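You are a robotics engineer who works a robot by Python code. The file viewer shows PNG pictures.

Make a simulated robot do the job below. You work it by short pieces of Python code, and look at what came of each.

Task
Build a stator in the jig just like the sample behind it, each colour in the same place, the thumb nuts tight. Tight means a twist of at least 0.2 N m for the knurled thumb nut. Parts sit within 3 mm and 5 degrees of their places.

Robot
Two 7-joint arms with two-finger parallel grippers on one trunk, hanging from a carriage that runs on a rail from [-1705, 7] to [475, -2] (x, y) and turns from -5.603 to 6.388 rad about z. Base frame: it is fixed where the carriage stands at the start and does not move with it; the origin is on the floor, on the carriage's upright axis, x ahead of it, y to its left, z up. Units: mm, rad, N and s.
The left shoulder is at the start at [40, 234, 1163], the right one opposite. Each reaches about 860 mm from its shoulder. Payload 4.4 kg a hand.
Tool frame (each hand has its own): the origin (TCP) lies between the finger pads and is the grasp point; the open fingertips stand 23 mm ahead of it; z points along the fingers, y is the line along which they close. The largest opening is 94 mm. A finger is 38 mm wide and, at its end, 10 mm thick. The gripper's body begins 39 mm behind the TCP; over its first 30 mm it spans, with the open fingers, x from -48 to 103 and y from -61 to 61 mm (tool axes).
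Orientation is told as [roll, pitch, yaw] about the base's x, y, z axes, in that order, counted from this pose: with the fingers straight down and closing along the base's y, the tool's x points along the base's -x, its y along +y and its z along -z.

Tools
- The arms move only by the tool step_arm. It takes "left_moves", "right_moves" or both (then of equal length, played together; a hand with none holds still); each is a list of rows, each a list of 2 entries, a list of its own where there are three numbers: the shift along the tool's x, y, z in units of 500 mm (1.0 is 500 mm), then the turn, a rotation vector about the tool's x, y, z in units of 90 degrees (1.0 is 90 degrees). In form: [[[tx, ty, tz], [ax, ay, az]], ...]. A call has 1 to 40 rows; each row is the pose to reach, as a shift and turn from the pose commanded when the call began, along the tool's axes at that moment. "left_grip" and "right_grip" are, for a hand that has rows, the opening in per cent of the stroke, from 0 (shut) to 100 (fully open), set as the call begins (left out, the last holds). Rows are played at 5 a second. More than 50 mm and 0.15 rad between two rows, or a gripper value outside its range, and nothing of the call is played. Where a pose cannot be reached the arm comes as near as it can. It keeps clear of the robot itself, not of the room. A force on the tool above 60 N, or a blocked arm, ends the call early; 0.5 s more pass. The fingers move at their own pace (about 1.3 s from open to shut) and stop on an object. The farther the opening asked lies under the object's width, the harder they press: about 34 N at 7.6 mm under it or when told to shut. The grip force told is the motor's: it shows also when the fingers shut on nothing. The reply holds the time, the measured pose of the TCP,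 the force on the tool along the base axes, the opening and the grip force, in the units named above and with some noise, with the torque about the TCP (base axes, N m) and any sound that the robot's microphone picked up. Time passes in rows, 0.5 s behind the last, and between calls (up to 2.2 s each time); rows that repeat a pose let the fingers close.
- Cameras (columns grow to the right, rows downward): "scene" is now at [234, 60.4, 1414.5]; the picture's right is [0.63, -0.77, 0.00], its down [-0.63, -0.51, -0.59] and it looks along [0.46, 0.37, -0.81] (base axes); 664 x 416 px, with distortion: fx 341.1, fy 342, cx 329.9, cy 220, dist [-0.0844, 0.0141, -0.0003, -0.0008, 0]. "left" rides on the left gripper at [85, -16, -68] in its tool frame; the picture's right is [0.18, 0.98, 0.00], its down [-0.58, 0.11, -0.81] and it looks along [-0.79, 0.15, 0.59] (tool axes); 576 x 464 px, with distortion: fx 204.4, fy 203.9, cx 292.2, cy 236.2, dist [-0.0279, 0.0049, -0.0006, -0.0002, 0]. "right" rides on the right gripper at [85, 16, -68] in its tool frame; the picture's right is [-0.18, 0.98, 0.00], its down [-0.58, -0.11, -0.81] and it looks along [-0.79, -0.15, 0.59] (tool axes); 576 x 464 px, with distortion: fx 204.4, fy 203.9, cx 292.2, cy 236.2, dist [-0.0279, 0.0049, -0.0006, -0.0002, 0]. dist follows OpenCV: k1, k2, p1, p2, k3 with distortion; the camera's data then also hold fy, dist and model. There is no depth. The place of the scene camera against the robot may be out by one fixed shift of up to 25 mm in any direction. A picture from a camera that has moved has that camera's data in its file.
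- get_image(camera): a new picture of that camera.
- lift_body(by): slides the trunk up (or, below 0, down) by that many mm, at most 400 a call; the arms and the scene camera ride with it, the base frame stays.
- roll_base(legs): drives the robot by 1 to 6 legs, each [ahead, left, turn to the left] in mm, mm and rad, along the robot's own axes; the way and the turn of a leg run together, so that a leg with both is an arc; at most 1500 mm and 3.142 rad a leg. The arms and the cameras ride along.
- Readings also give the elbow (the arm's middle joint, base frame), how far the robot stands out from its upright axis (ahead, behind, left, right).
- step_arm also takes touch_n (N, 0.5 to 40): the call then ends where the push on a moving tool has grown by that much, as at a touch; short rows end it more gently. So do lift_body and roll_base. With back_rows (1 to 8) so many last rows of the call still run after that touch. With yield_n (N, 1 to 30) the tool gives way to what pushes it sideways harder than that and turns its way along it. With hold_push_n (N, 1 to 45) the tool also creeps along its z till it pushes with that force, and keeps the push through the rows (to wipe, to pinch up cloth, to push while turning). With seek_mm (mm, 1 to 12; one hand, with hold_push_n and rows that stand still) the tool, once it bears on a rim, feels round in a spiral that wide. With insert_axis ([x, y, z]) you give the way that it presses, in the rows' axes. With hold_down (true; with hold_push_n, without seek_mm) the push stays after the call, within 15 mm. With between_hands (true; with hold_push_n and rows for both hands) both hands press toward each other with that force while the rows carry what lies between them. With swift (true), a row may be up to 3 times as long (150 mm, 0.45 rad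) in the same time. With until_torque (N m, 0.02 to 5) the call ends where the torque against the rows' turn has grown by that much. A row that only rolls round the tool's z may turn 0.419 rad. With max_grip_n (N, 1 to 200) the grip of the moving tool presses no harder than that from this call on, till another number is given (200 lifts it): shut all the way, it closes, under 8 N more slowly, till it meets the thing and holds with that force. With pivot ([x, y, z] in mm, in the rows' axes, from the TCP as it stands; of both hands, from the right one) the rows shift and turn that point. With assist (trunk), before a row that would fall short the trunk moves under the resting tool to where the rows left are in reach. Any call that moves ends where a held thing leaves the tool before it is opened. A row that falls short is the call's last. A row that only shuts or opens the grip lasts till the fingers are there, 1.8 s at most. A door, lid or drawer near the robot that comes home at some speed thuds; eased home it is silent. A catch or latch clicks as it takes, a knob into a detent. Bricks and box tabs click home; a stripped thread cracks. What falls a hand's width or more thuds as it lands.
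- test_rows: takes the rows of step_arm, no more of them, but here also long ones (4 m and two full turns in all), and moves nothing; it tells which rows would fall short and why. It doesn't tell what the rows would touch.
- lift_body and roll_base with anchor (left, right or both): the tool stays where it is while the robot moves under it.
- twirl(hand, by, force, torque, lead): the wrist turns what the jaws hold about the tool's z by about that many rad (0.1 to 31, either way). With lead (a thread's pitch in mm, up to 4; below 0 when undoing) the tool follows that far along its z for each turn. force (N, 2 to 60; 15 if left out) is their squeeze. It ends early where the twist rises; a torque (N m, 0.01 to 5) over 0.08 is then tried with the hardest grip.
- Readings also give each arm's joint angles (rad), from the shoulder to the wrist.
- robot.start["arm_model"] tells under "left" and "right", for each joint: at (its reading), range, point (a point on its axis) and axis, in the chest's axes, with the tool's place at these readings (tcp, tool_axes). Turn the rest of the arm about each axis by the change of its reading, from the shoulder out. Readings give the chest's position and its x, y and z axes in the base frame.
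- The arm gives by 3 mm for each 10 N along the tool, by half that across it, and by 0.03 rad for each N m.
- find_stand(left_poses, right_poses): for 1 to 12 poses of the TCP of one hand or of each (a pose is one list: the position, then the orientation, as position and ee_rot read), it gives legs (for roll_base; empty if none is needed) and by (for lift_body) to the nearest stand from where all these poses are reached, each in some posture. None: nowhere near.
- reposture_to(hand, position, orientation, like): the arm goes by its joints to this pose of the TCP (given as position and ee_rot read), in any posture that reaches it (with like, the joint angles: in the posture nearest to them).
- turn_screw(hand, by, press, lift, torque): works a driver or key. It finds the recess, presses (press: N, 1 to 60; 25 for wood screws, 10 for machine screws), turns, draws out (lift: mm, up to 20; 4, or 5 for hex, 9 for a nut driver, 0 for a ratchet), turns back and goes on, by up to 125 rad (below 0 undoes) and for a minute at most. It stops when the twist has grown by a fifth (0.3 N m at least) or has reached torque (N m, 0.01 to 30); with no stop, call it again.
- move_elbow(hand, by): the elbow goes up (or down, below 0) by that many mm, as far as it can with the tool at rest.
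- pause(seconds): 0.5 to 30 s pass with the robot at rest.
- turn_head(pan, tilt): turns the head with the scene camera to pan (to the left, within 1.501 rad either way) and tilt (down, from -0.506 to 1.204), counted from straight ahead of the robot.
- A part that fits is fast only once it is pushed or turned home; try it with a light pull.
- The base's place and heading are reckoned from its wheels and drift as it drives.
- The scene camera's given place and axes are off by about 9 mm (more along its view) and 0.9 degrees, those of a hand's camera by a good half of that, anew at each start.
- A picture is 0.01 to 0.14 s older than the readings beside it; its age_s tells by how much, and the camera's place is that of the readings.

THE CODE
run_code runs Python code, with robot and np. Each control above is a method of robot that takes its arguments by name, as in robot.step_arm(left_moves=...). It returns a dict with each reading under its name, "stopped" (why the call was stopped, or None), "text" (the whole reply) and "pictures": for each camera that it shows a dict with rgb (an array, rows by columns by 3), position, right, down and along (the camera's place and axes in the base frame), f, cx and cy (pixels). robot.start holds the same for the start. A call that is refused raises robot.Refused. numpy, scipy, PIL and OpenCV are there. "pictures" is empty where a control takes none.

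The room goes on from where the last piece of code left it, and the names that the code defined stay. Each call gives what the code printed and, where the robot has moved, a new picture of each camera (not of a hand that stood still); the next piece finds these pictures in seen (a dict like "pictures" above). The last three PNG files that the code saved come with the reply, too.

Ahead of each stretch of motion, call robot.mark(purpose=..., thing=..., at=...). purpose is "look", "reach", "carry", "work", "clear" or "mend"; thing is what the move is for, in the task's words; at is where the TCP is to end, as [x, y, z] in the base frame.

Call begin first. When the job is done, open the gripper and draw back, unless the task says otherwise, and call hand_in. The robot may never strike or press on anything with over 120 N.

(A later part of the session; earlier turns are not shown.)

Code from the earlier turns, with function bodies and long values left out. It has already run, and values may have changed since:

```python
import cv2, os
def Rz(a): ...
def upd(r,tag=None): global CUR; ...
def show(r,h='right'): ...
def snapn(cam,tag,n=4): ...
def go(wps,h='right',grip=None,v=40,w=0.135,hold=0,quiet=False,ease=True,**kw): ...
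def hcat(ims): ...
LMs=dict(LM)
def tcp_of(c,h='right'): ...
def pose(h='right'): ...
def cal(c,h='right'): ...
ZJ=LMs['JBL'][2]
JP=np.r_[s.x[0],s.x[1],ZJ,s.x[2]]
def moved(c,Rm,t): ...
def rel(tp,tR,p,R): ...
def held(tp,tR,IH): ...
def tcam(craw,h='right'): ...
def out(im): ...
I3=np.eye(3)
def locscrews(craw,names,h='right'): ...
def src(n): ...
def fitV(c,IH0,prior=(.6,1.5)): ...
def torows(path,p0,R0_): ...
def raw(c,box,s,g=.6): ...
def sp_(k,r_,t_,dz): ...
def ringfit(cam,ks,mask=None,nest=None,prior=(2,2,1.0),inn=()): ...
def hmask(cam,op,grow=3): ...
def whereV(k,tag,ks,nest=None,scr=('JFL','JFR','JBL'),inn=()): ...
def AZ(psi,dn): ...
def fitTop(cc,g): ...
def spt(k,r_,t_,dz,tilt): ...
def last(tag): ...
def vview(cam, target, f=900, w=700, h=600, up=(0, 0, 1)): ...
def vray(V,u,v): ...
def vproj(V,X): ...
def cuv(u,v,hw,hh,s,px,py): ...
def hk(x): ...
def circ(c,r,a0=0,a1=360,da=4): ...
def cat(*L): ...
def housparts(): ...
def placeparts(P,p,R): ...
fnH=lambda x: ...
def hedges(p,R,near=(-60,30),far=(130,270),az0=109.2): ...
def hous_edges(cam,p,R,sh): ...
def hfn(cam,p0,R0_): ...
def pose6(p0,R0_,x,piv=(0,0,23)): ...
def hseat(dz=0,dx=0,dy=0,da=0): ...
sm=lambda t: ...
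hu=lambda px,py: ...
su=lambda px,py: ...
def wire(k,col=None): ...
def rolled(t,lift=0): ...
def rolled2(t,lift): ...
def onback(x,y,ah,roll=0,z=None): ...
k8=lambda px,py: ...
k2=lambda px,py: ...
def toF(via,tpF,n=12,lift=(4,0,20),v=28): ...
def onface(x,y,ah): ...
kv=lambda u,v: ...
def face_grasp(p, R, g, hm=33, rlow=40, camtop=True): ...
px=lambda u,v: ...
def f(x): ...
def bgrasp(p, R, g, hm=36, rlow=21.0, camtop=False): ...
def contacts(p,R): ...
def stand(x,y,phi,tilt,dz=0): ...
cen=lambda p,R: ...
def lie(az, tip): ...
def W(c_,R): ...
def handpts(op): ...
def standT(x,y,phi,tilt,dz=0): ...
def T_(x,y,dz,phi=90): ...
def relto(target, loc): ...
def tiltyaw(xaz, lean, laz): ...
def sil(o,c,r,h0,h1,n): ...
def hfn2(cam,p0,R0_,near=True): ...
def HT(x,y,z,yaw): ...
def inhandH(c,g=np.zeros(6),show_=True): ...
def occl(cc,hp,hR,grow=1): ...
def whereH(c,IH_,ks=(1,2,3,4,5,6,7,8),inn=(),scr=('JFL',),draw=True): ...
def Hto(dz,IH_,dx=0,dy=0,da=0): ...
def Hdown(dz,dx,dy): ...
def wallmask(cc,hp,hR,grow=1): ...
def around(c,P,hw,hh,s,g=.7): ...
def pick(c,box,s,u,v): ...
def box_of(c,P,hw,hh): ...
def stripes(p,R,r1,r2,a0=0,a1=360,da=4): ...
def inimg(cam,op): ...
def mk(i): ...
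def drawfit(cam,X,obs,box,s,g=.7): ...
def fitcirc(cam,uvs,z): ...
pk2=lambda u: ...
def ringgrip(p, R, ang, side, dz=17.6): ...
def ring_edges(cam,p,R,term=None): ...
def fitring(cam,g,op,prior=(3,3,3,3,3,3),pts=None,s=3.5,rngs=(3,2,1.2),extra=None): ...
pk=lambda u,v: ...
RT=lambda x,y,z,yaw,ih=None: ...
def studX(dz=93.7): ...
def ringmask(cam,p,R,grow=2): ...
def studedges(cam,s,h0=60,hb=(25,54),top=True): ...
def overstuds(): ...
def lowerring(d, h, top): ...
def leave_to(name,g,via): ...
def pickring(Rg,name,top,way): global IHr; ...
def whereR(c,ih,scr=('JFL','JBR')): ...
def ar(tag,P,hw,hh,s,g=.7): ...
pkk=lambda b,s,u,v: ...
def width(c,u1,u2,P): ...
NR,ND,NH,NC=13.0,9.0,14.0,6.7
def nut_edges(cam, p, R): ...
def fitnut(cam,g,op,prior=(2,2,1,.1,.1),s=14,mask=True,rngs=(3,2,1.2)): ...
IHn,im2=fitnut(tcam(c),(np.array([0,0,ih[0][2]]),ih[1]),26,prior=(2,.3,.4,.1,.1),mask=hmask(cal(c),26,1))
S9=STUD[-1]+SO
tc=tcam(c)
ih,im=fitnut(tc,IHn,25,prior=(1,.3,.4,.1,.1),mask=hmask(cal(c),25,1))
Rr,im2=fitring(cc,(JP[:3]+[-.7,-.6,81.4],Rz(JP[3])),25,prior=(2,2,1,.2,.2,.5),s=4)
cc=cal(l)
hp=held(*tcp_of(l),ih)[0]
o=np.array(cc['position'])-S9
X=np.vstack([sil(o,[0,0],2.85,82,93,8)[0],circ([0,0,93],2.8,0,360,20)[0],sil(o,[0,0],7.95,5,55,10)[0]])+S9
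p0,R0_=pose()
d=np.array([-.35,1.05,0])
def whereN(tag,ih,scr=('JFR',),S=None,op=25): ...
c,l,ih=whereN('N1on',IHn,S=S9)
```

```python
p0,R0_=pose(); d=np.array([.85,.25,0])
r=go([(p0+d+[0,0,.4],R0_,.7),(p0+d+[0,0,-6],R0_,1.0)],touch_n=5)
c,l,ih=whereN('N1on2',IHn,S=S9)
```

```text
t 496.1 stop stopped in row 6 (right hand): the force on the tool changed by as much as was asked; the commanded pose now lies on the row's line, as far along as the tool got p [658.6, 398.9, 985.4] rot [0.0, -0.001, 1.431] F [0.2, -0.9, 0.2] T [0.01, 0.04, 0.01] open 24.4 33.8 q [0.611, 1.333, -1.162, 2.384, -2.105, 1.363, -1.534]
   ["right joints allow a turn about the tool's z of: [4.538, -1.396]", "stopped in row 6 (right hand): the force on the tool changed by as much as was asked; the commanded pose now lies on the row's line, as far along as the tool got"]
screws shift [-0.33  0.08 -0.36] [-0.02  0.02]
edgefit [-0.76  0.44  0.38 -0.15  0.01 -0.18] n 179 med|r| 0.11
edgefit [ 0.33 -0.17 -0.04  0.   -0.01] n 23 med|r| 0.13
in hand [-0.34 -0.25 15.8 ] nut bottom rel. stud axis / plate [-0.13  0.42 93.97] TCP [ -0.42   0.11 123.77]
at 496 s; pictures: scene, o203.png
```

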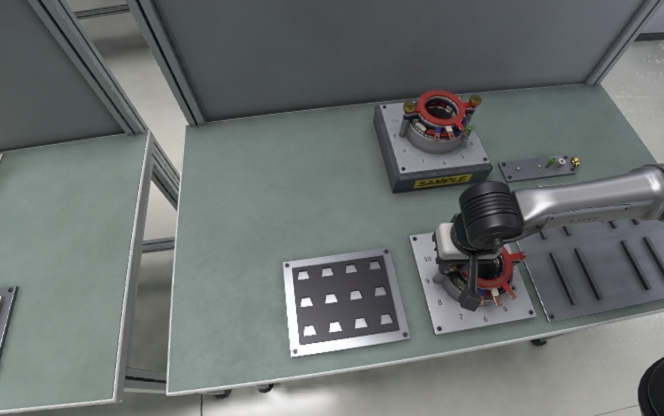

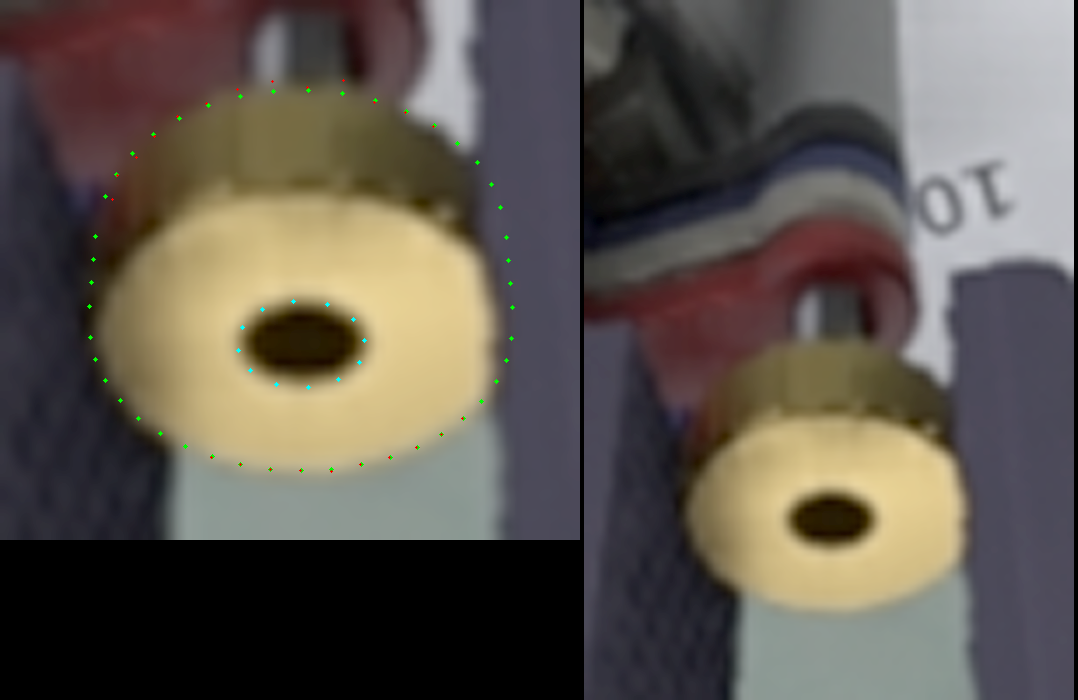

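```python
robot.mark(purpose='work',thing='first thumb nut',at=np.r_[S9[:2],ZJ+111].tolist())
angs=np.r_[.1,.3,np.arange(.6,4.21,.36),4.35,4.4]
r=upd(robot.step_arm(right_moves=[[[0,0,0],[0,0,a/(np.pi/2)]] for a in angs],hold_push_n=4,until_torque=0.12)); show(r)
c=snapn('right','N1t1',5); out(raw(c,(150,60,450,280),4,.7))
```

```text
t 499.6 stop None p [660.1, 397.7, 976.5] rot [-0.002, 0.002, -2.976] F [1.7, -1.1, 3.1] T [0.01, 0.04, 0.02] open 23.3 34.0 q [0.187, 1.239, -0.695, 2.37, -2.154, 1.485, 2.782]
   ["right joints allow a turn about the tool's z of: [0.698, -5.76]"]
at 500 s; pictures: scene, right, o204.png
```

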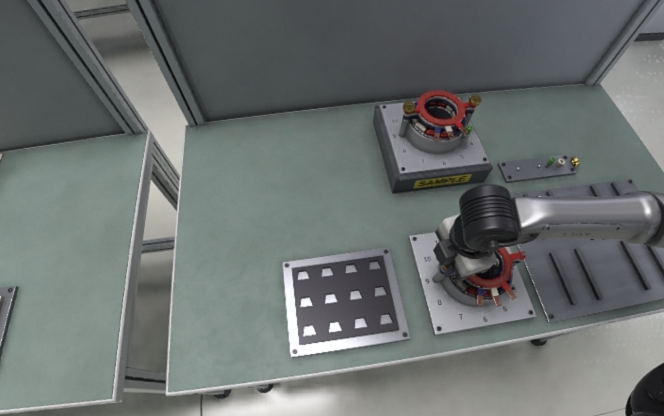

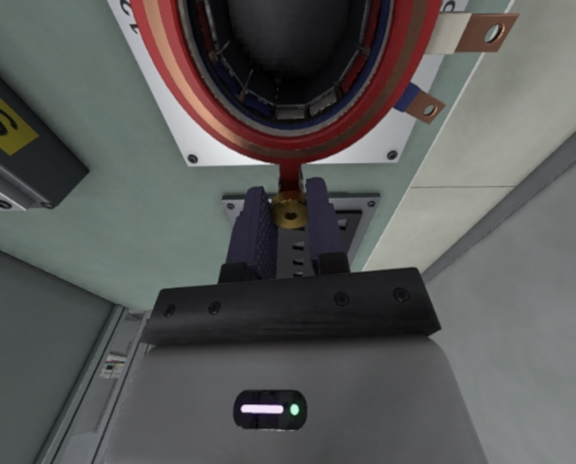

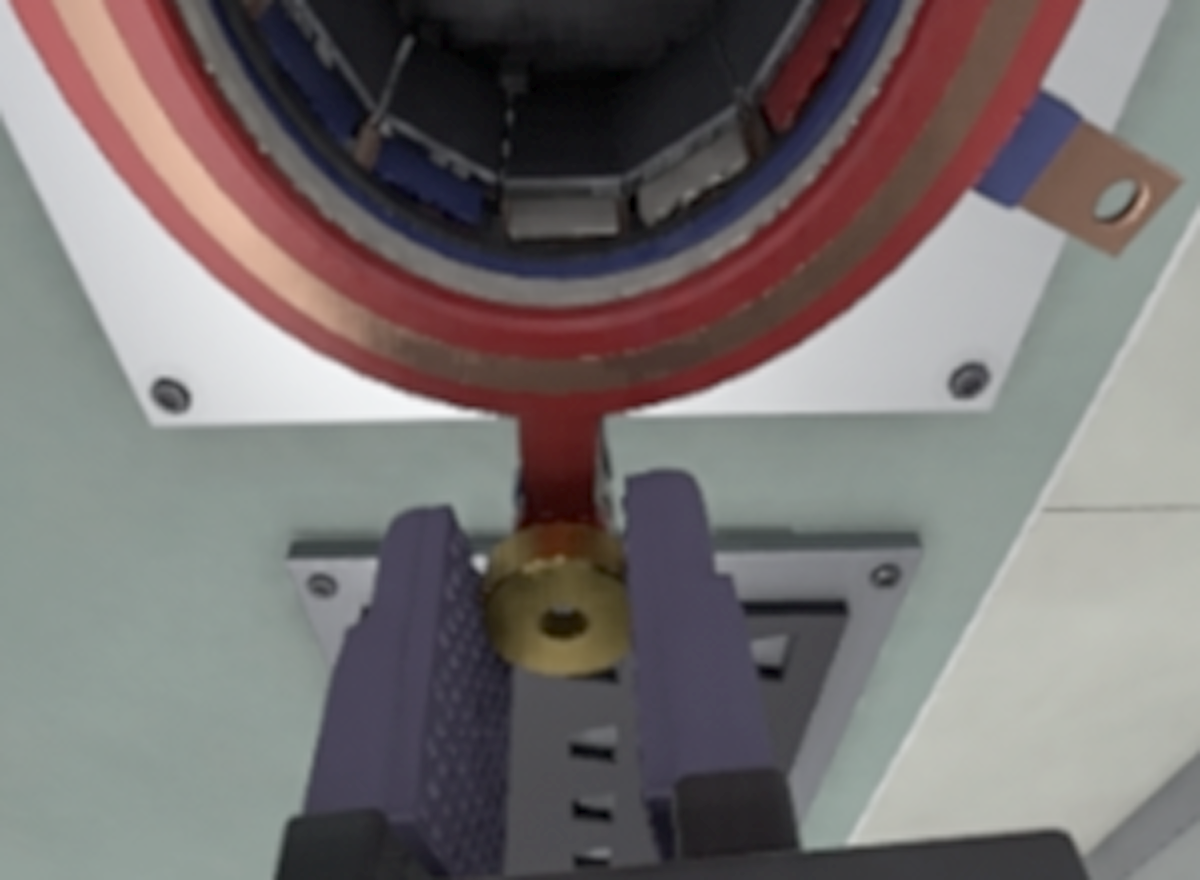

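```python
def nutheight(c,g,S,op,scr,mask=None):
    l=locscrews(c,list(scr)); cc=cal(l)
    Rr,im2=fitring(cc,(JP[:3]+[-.7,-.6,81.3],Rz(JP[3])),op,prior=(1,1,1,.1,.1,.3),s=2); print('ring',Rr[0]-JP[:3])
    N,im=fitnut(cc,(np.r_[S[:2],ZJ+g],I3),op,prior=(.3,.3,3,.1,.1),mask=hmask(cc,op,1),s=12,rngs=(4,3,2,1.2)); out(im); print('nut top',N[0]-S,'in hand',rel(*tcp_of(l),*N)[0]); return N
N=nutheight(c,100,S9,23.3,('JFL','JBL'))
```

```text
screws shift [-0.1   1.63  0.42] [ 0.04 -0.12  0.1   0.08]
edgefit [ 0.02  0.45 -0.14  0.    0.04 -0.28] n 123 med|r| 0.2
ring [-0.68 -0.15 81.16]
edgefit [ 1.35  0.85  0.36 -0.    0.  ] n 20 med|r| 0.12
nut top [  1.35   0.85 100.36] in hand [-0.74  0.16 14.64]
at 500 s; pictures: o205.png
```

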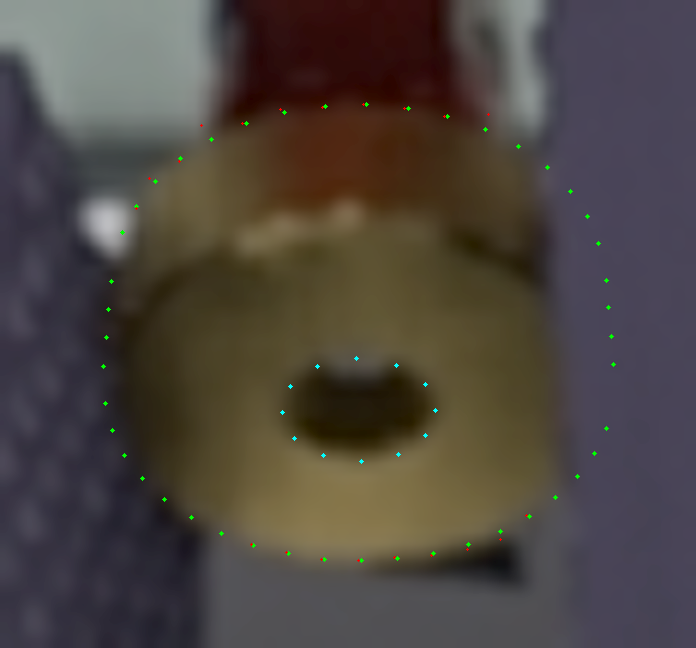

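```python
robot.mark(purpose='work',thing='first thumb nut',at=np.r_[S9[:2],ZJ+110].tolist())
r=upd(robot.twirl(hand='right',by=31,lead=1.0,torque=0.3)); show(r); print(r['right_elbow'])
c=snapn('right','N1t2',5); out(raw(c,(150,60,450,280),4,.7))
```

```text
t 566.5 stop None p [657.7, 397.4, 973.2] rot [-0.004, 0.007, 2.955] F [-0.6, -0.2, -0.1] T [-0.02, -0.01, -0.02] open 37.6 0.1 q [-0.131, 0.92, -0.218, 2.367, -2.285, 1.799, 2.902]
   ['fingers rolled: 19.199', 'strokes: 7']
[941.7, 244.9, 1080.8]
at 567 s; pictures: scene, right, o206.png
```

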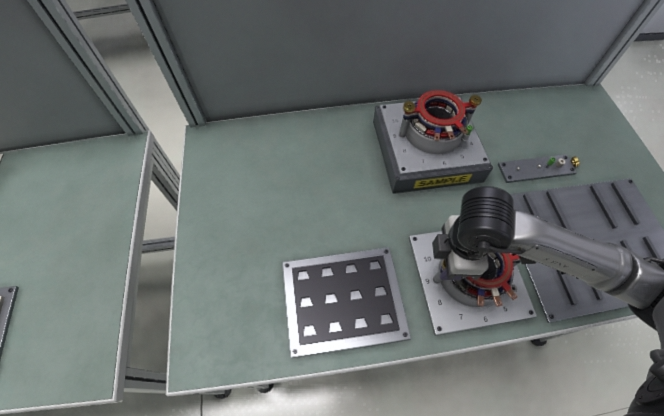

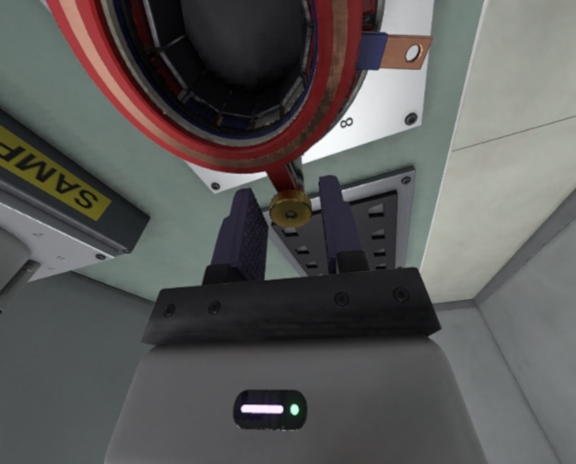

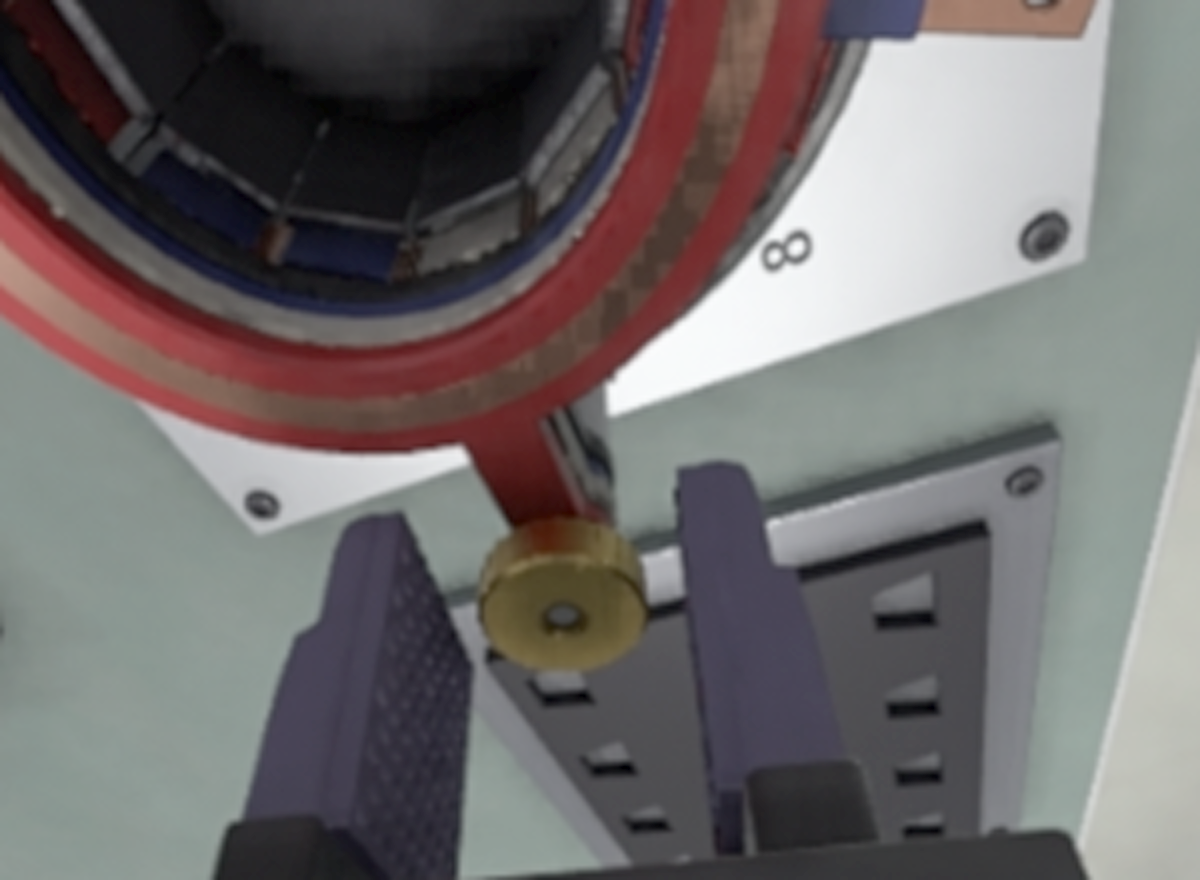

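```python
print(r['text']); print([k for k in r.keys()])
N=nutheight(c,97,S9,37.6,('JFL','JBL'))
```

```text
time: 566.5
left_position: [-42.0, 123.5, 1248.4]
left_ee_rot: [0.001, 0.0, 1.977]
left_force: [0.4, 0.1, -0.2]
left_mean force: [0.14, 0.08, -0.04]
left_ft_torque: [0.0, -0.02, 0.04]
left_opening: 93.9
left_grip_force: 0.1
left_joint angles: [-0.031, 1.52, 0.38, 2.292, 1.768, -1.866, 0.74]
left_elbow: [-117.4, -177.5, 1307.9]
right_position: [657.7, 397.4, 973.2]
right_ee_rot: [-0.004, 0.007, 2.955]
right_force: [-0.6, -0.2, -0.1]
right_mean force: [-0.07, -0.02, -0.06]
right_ft_torque: [-0.02, -0.01, -0.02]
right_opening: 37.6
right_grip_force: 0.1
right_joint angles: [-0.131, 0.92, -0.218, 2.367, -2.285, 1.799, 2.902]
right_elbow: [941.7, 244.9, 1080.8]
trunk travel left (down, up): [-455.0, 315.0]
robot x, y, heading: [469.7, -1.5, 1.975]
stands out: [373.0, 94.0, 682.0, 612.0]
chest position: [471.3, -1.7, 1318.0]
chest axes: [[-0.3938, 0.9192, 0.0], [-0.9192, -0.3938, 0.0], [0.0, 0.0, 1.0]]
head pan, tilt: [-0.55, 1.098]
fingers rolled: 19.199
strokes: 7
['stopped', 'text', 'time', 'left_position', 'left_ee_rot', 'left_force', 'left_mean force', 'left_ft_torque', 'left_opening', 'left_grip_force', 'left_joint angles', 'left_elbow', 'right_position', 'right_ee_rot', 'right_force', 'right_mean force', 'right_ft_torque', 'right_opening', 'right_grip_force', 'right_joint angles', 'right_elbow', 'trunk travel left (down, up)', 'robot x, y, heading', 'stands out', 'chest position', 'chest axes', 'head pan, tilt', 'fingers rolled', 'strokes', 'pictures']
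screws shift [-0.08 -0.62  0.55] [-0.11 -0.15  0.09  0.16]
edgefit [ 0.31  0.64 -0.21  0.04  0.    0.3 ] n 129 med|r| 0.19
ring [-0.38  0.04 81.09]
edgefit [ 0.43  0.67 -0.86  0.01  0.01] n 46 med|r| 0.2
nut top [ 0.43  0.67 96.14] in hand [-0.42  0.15 15.21]
at 567 s; pictures: o207.png
```

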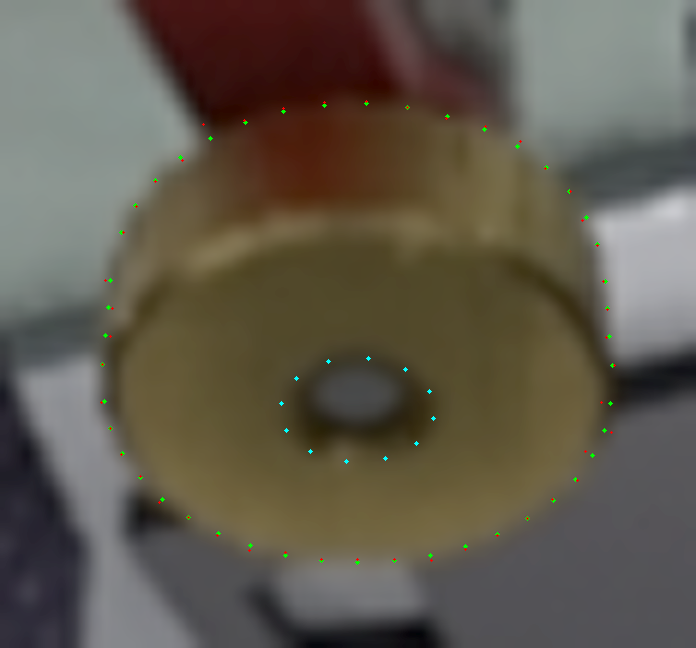

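```python
c=snapn('right','n1chk',4); s=robot.get_image(camera='scene')['pictures']['scene']
out(cv2.resize(c['rgb'],None,fx=2,fy=2,interpolation=cv2.INTER_CUBIC)); out(cv2.resize(s['rgb'],None,fx=2,fy=2,interpolation=cv2.INTER_CUBIC))
print(CUR.keys()); print(CUR['text'])
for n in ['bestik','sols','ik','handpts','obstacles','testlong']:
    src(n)
```

```text
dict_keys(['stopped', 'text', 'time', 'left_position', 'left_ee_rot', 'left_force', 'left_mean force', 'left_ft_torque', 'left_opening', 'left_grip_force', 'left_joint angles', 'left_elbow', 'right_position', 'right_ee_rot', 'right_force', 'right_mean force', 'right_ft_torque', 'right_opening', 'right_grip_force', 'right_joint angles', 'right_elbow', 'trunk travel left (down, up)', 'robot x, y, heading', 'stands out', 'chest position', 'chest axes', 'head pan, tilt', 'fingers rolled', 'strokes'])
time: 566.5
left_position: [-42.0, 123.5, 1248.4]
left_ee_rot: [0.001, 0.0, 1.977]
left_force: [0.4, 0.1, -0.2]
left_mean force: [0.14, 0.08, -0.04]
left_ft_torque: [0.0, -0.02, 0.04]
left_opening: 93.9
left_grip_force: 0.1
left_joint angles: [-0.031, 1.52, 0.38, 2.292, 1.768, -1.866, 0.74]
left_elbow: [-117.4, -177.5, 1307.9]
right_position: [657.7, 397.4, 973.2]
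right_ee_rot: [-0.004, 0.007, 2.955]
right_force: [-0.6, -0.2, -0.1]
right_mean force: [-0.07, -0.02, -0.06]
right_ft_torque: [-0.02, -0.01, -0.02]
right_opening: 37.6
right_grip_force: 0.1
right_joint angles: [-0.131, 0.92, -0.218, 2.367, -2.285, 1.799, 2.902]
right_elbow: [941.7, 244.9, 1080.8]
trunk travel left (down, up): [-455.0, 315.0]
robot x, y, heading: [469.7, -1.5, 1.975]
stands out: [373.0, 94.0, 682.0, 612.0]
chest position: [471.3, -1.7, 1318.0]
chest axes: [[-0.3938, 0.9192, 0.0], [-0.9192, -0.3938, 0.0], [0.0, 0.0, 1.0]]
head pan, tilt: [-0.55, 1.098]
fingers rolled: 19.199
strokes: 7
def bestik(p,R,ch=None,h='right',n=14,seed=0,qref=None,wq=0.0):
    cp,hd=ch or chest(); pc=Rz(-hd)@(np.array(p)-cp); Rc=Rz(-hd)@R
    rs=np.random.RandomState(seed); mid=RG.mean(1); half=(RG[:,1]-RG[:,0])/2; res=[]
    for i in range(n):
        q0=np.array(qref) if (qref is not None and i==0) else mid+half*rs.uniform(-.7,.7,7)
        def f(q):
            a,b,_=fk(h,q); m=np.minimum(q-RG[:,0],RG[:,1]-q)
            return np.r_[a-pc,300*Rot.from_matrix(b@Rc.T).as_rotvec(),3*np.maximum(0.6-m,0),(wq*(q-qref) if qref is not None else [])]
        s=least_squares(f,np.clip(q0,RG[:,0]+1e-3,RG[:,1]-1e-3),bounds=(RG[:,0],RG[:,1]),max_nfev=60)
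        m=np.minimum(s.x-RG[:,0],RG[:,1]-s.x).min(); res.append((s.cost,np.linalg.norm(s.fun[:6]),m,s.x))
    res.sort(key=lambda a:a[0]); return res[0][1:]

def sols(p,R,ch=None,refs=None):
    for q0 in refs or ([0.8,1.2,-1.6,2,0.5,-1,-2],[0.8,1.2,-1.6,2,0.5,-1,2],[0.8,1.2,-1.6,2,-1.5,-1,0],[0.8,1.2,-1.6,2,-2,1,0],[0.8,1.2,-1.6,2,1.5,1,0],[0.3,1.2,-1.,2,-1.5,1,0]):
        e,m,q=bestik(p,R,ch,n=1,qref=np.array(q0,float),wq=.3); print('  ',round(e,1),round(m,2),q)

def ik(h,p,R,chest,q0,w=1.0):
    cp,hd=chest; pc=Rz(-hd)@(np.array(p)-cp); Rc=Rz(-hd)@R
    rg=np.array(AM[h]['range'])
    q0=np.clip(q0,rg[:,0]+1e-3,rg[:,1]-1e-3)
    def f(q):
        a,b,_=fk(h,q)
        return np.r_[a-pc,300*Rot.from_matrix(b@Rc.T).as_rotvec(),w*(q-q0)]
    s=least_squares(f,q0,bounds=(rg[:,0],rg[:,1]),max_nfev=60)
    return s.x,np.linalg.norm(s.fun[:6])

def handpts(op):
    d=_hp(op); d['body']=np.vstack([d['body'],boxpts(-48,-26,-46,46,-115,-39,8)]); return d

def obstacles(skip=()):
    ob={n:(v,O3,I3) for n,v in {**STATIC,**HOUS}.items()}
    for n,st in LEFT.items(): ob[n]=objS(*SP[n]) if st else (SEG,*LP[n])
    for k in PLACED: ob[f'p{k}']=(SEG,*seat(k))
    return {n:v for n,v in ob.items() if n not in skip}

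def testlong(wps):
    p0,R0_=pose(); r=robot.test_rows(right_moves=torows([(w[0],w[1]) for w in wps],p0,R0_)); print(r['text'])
at 567 s; pictures: o208.png, o209.png
```

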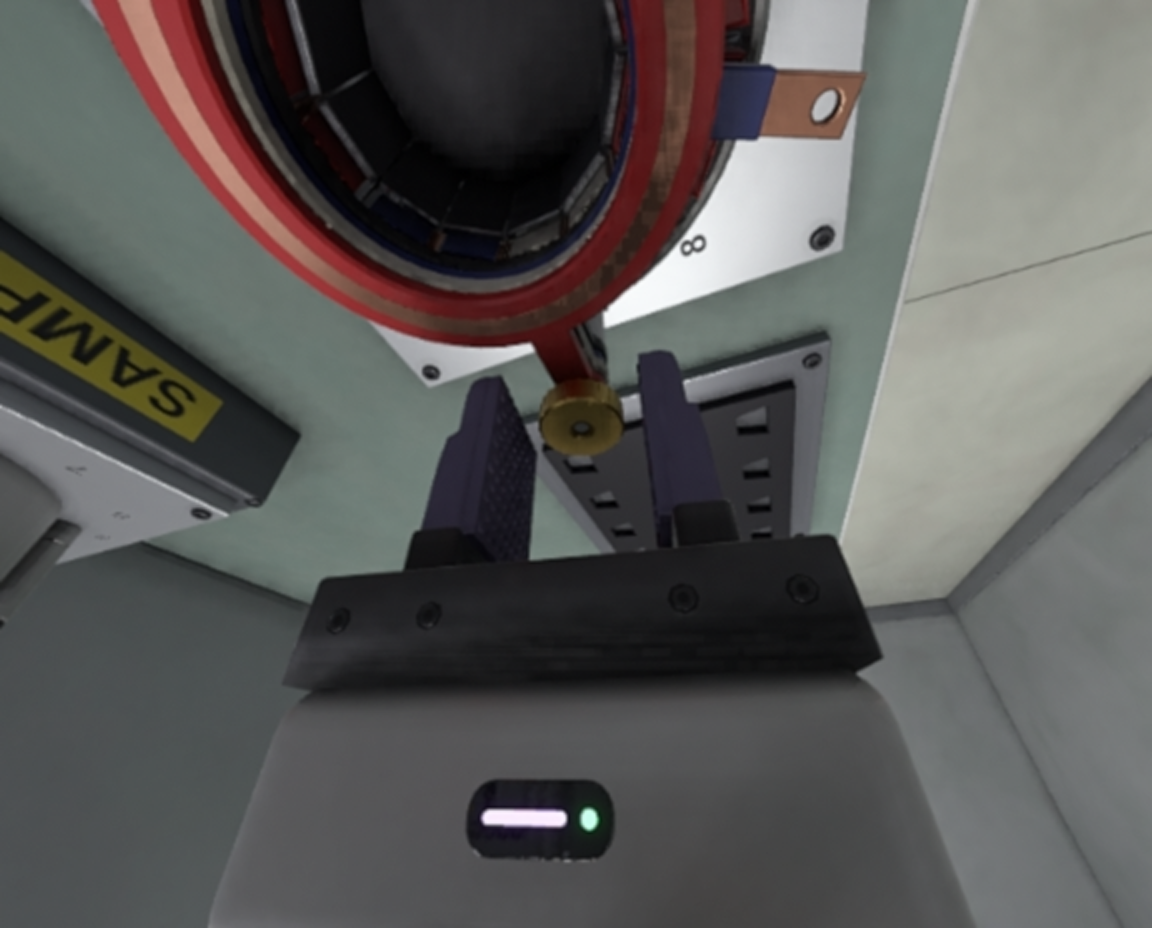

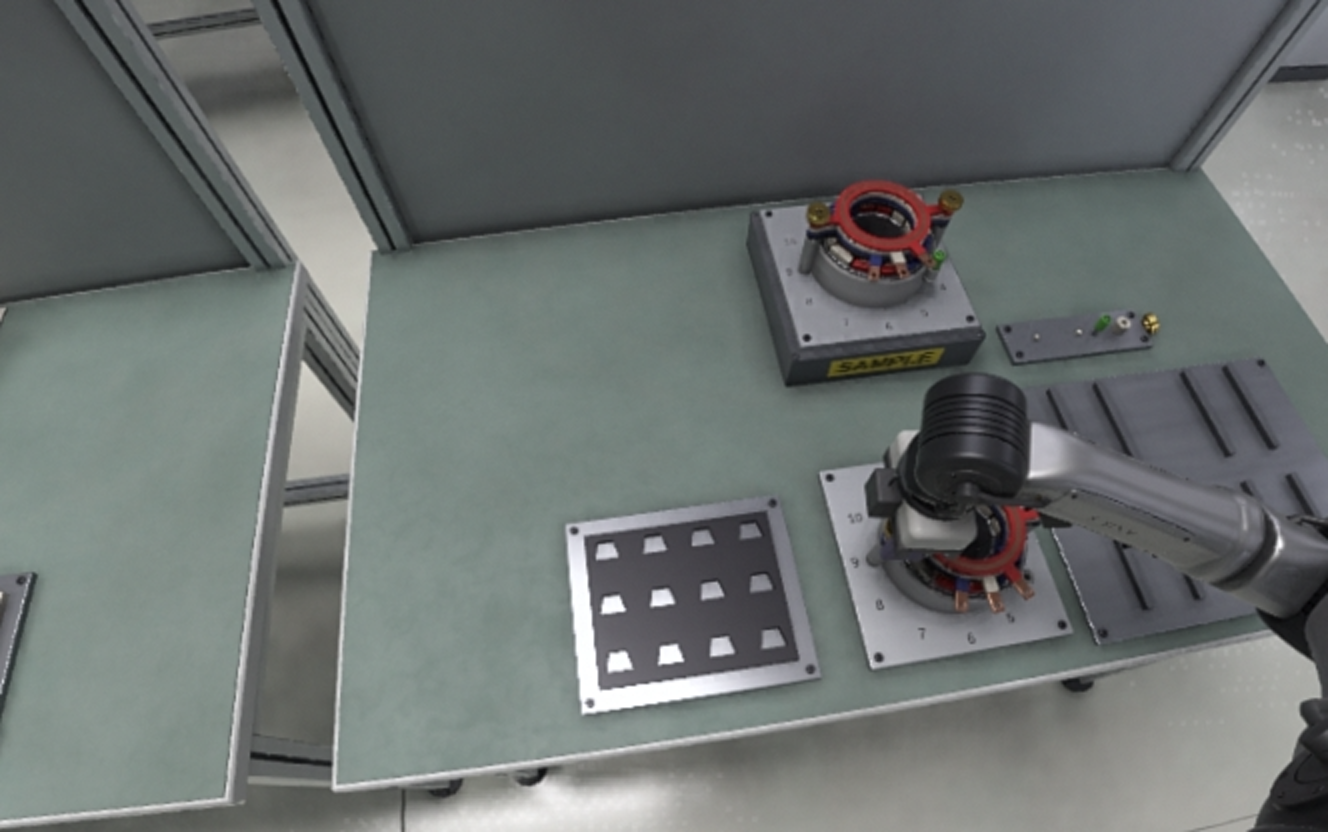

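```python
p,R=pose()
robot.mark(purpose='work',thing='thumb nut (9 o\'clock stud), tighten',at=[float(x) for x in p])
rows=[[[0,0,0],[0,0,-a/(np.pi/2)]] for a in np.r_[0.2,np.arange(0.6,3.81,0.4),4.0]]
print(robot.test_rows(right_moves=rows)['text'])
r=upd(robot.step_arm(right_moves=rows)); show(r); print(r['right_elbow'])
```

```text
every row is in reach
t 569.2 stop None p [657.4, 397.8, 973.6] rot [0.001, -0.008, 0.677] F [0.4, -0.8, -0.4] T [0.0, -0.02, 0.03] open 37.6 0.1 q [0.307, 1.271, -0.848, 2.368, -2.159, 1.44, -0.833]
   ["right joints allow a turn about the tool's z of: [4.189, -2.269]"]
[970.4, 323.0, 1199.0]
at 569 s; pictures: scene, right
```

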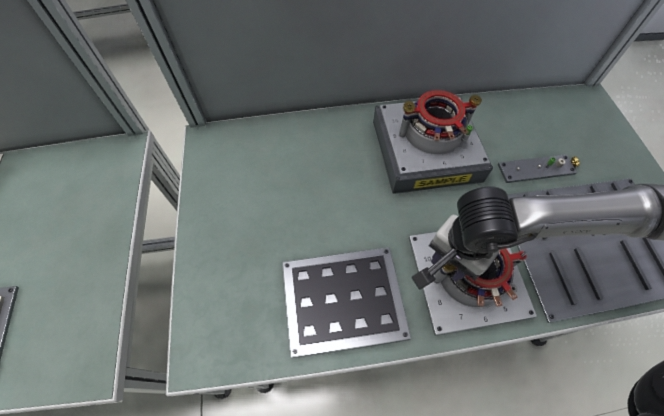

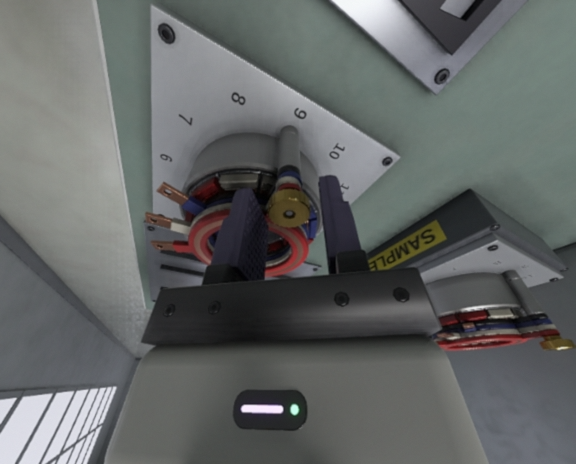

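```python
r=upd(robot.twirl(hand='right',by=12,lead=1.0,torque=0.3,force=15)); show(r); print(r['right_elbow']); print(r['text'])
```

```text
t 621.5 stop the twist at the wrist rose to the torque asked for p [657.5, 397.6, 972.7] rot [0.006, -0.004, -0.96] F [-1.1, 0.4, -0.9] T [0.02, 0.02, 0.0] open 38.3 0.1 q [0.131, 1.203, -0.632, 2.365, -2.175, 1.524, 0.747]
   ['fingers rolled: 10.961', 'strokes: 6', 'stopped: the twist at the wrist rose to the torque asked for']
[969.9, 300.2, 1172.3]
time: 621.5
left_position: [-42.0, 123.4, 1248.4]
left_ee_rot: [0.001, 0.0, 1.977]
left_force: [-0.5, -0.7, -0.1]
left_mean force: [-0.04, -0.32, 0.01]
left_ft_torque: [0.01, -0.01, 0.01]
left_opening: 93.9
left_grip_force: 0.0
left_joint angles: [-0.031, 1.52, 0.38, 2.292, 1.768, -1.866, 0.74]
left_elbow: [-117.4, -177.5, 1307.9]
right_position: [657.5, 397.6, 972.7]
right_ee_rot: [0.006, -0.004, -0.96]
right_force: [-1.1, 0.4, -0.9]
right_mean force: [-0.07, -0.09, -0.18]
right_ft_torque: [0.02, 0.02, 0.0]
right_opening: 38.3
right_grip_force: 0.1
right_joint angles: [0.131, 1.203, -0.632, 2.365, -2.175, 1.524, 0.747]
right_elbow: [969.9, 300.2, 1172.3]
trunk travel left (down, up): [-455.0, 315.0]
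robot x, y, heading: [469.8, -1.5, 1.975]
stands out: [410.0, 94.0, 682.0, 657.0]
chest position: [471.3, -1.8, 1318.0]
chest axes: [[-0.3938, 0.9192, 0.0], [-0.9192, -0.3938, 0.0], [0.0, 0.0, 1.0]]
head pan, tilt: [-0.55, 1.098]
fingers rolled: 10.961
strokes: 6
stopped: the twist at the wrist rose to the torque asked for
at 621 s; pictures: scene, right
```

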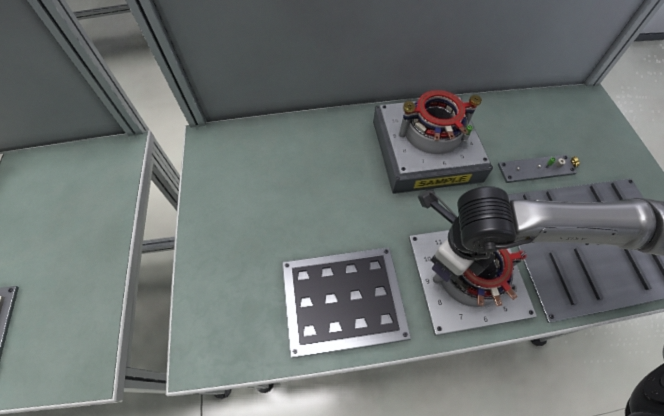

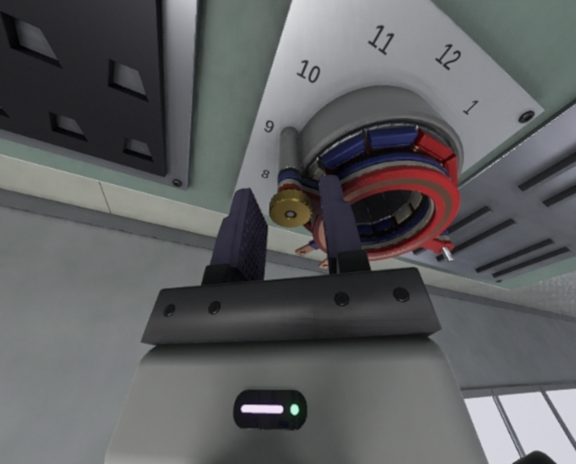

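```python
c=snapn('right','n1done',6)
print(list(LMs.keys()))
N=nutheight(c,95.4,S9,38.3,['JBR'])
out(raw(c,(240,100,470,280),7,.7))
```

```text
['GBL', 'GBR', 'JBL', 'JBR', 'NBL', 'NBR', 'NFL', 'NFR', 'SBL', 'SBR', 'SFL', 'SFR', 'JFL', 'JFR', 'TFL', 'TFR', 'TBL', 'TBR']
screws shift [-0.81 -0.4  -1.01] [0.07 0.06]
edgefit [ 0.65  0.54 -0.37  0.2  -0.19 -0.  ] n 167 med|r| 0.2
ring [-0.05 -0.06 80.93]
edgefit [-0.01  1.74  0.33 -0.    0.  ] n 45 med|r| 0.13
nut top [-0.01  1.74 95.73] in hand [ 0.05  0.25 14.97]
at 621 s; pictures: o210.png, o211.png
```

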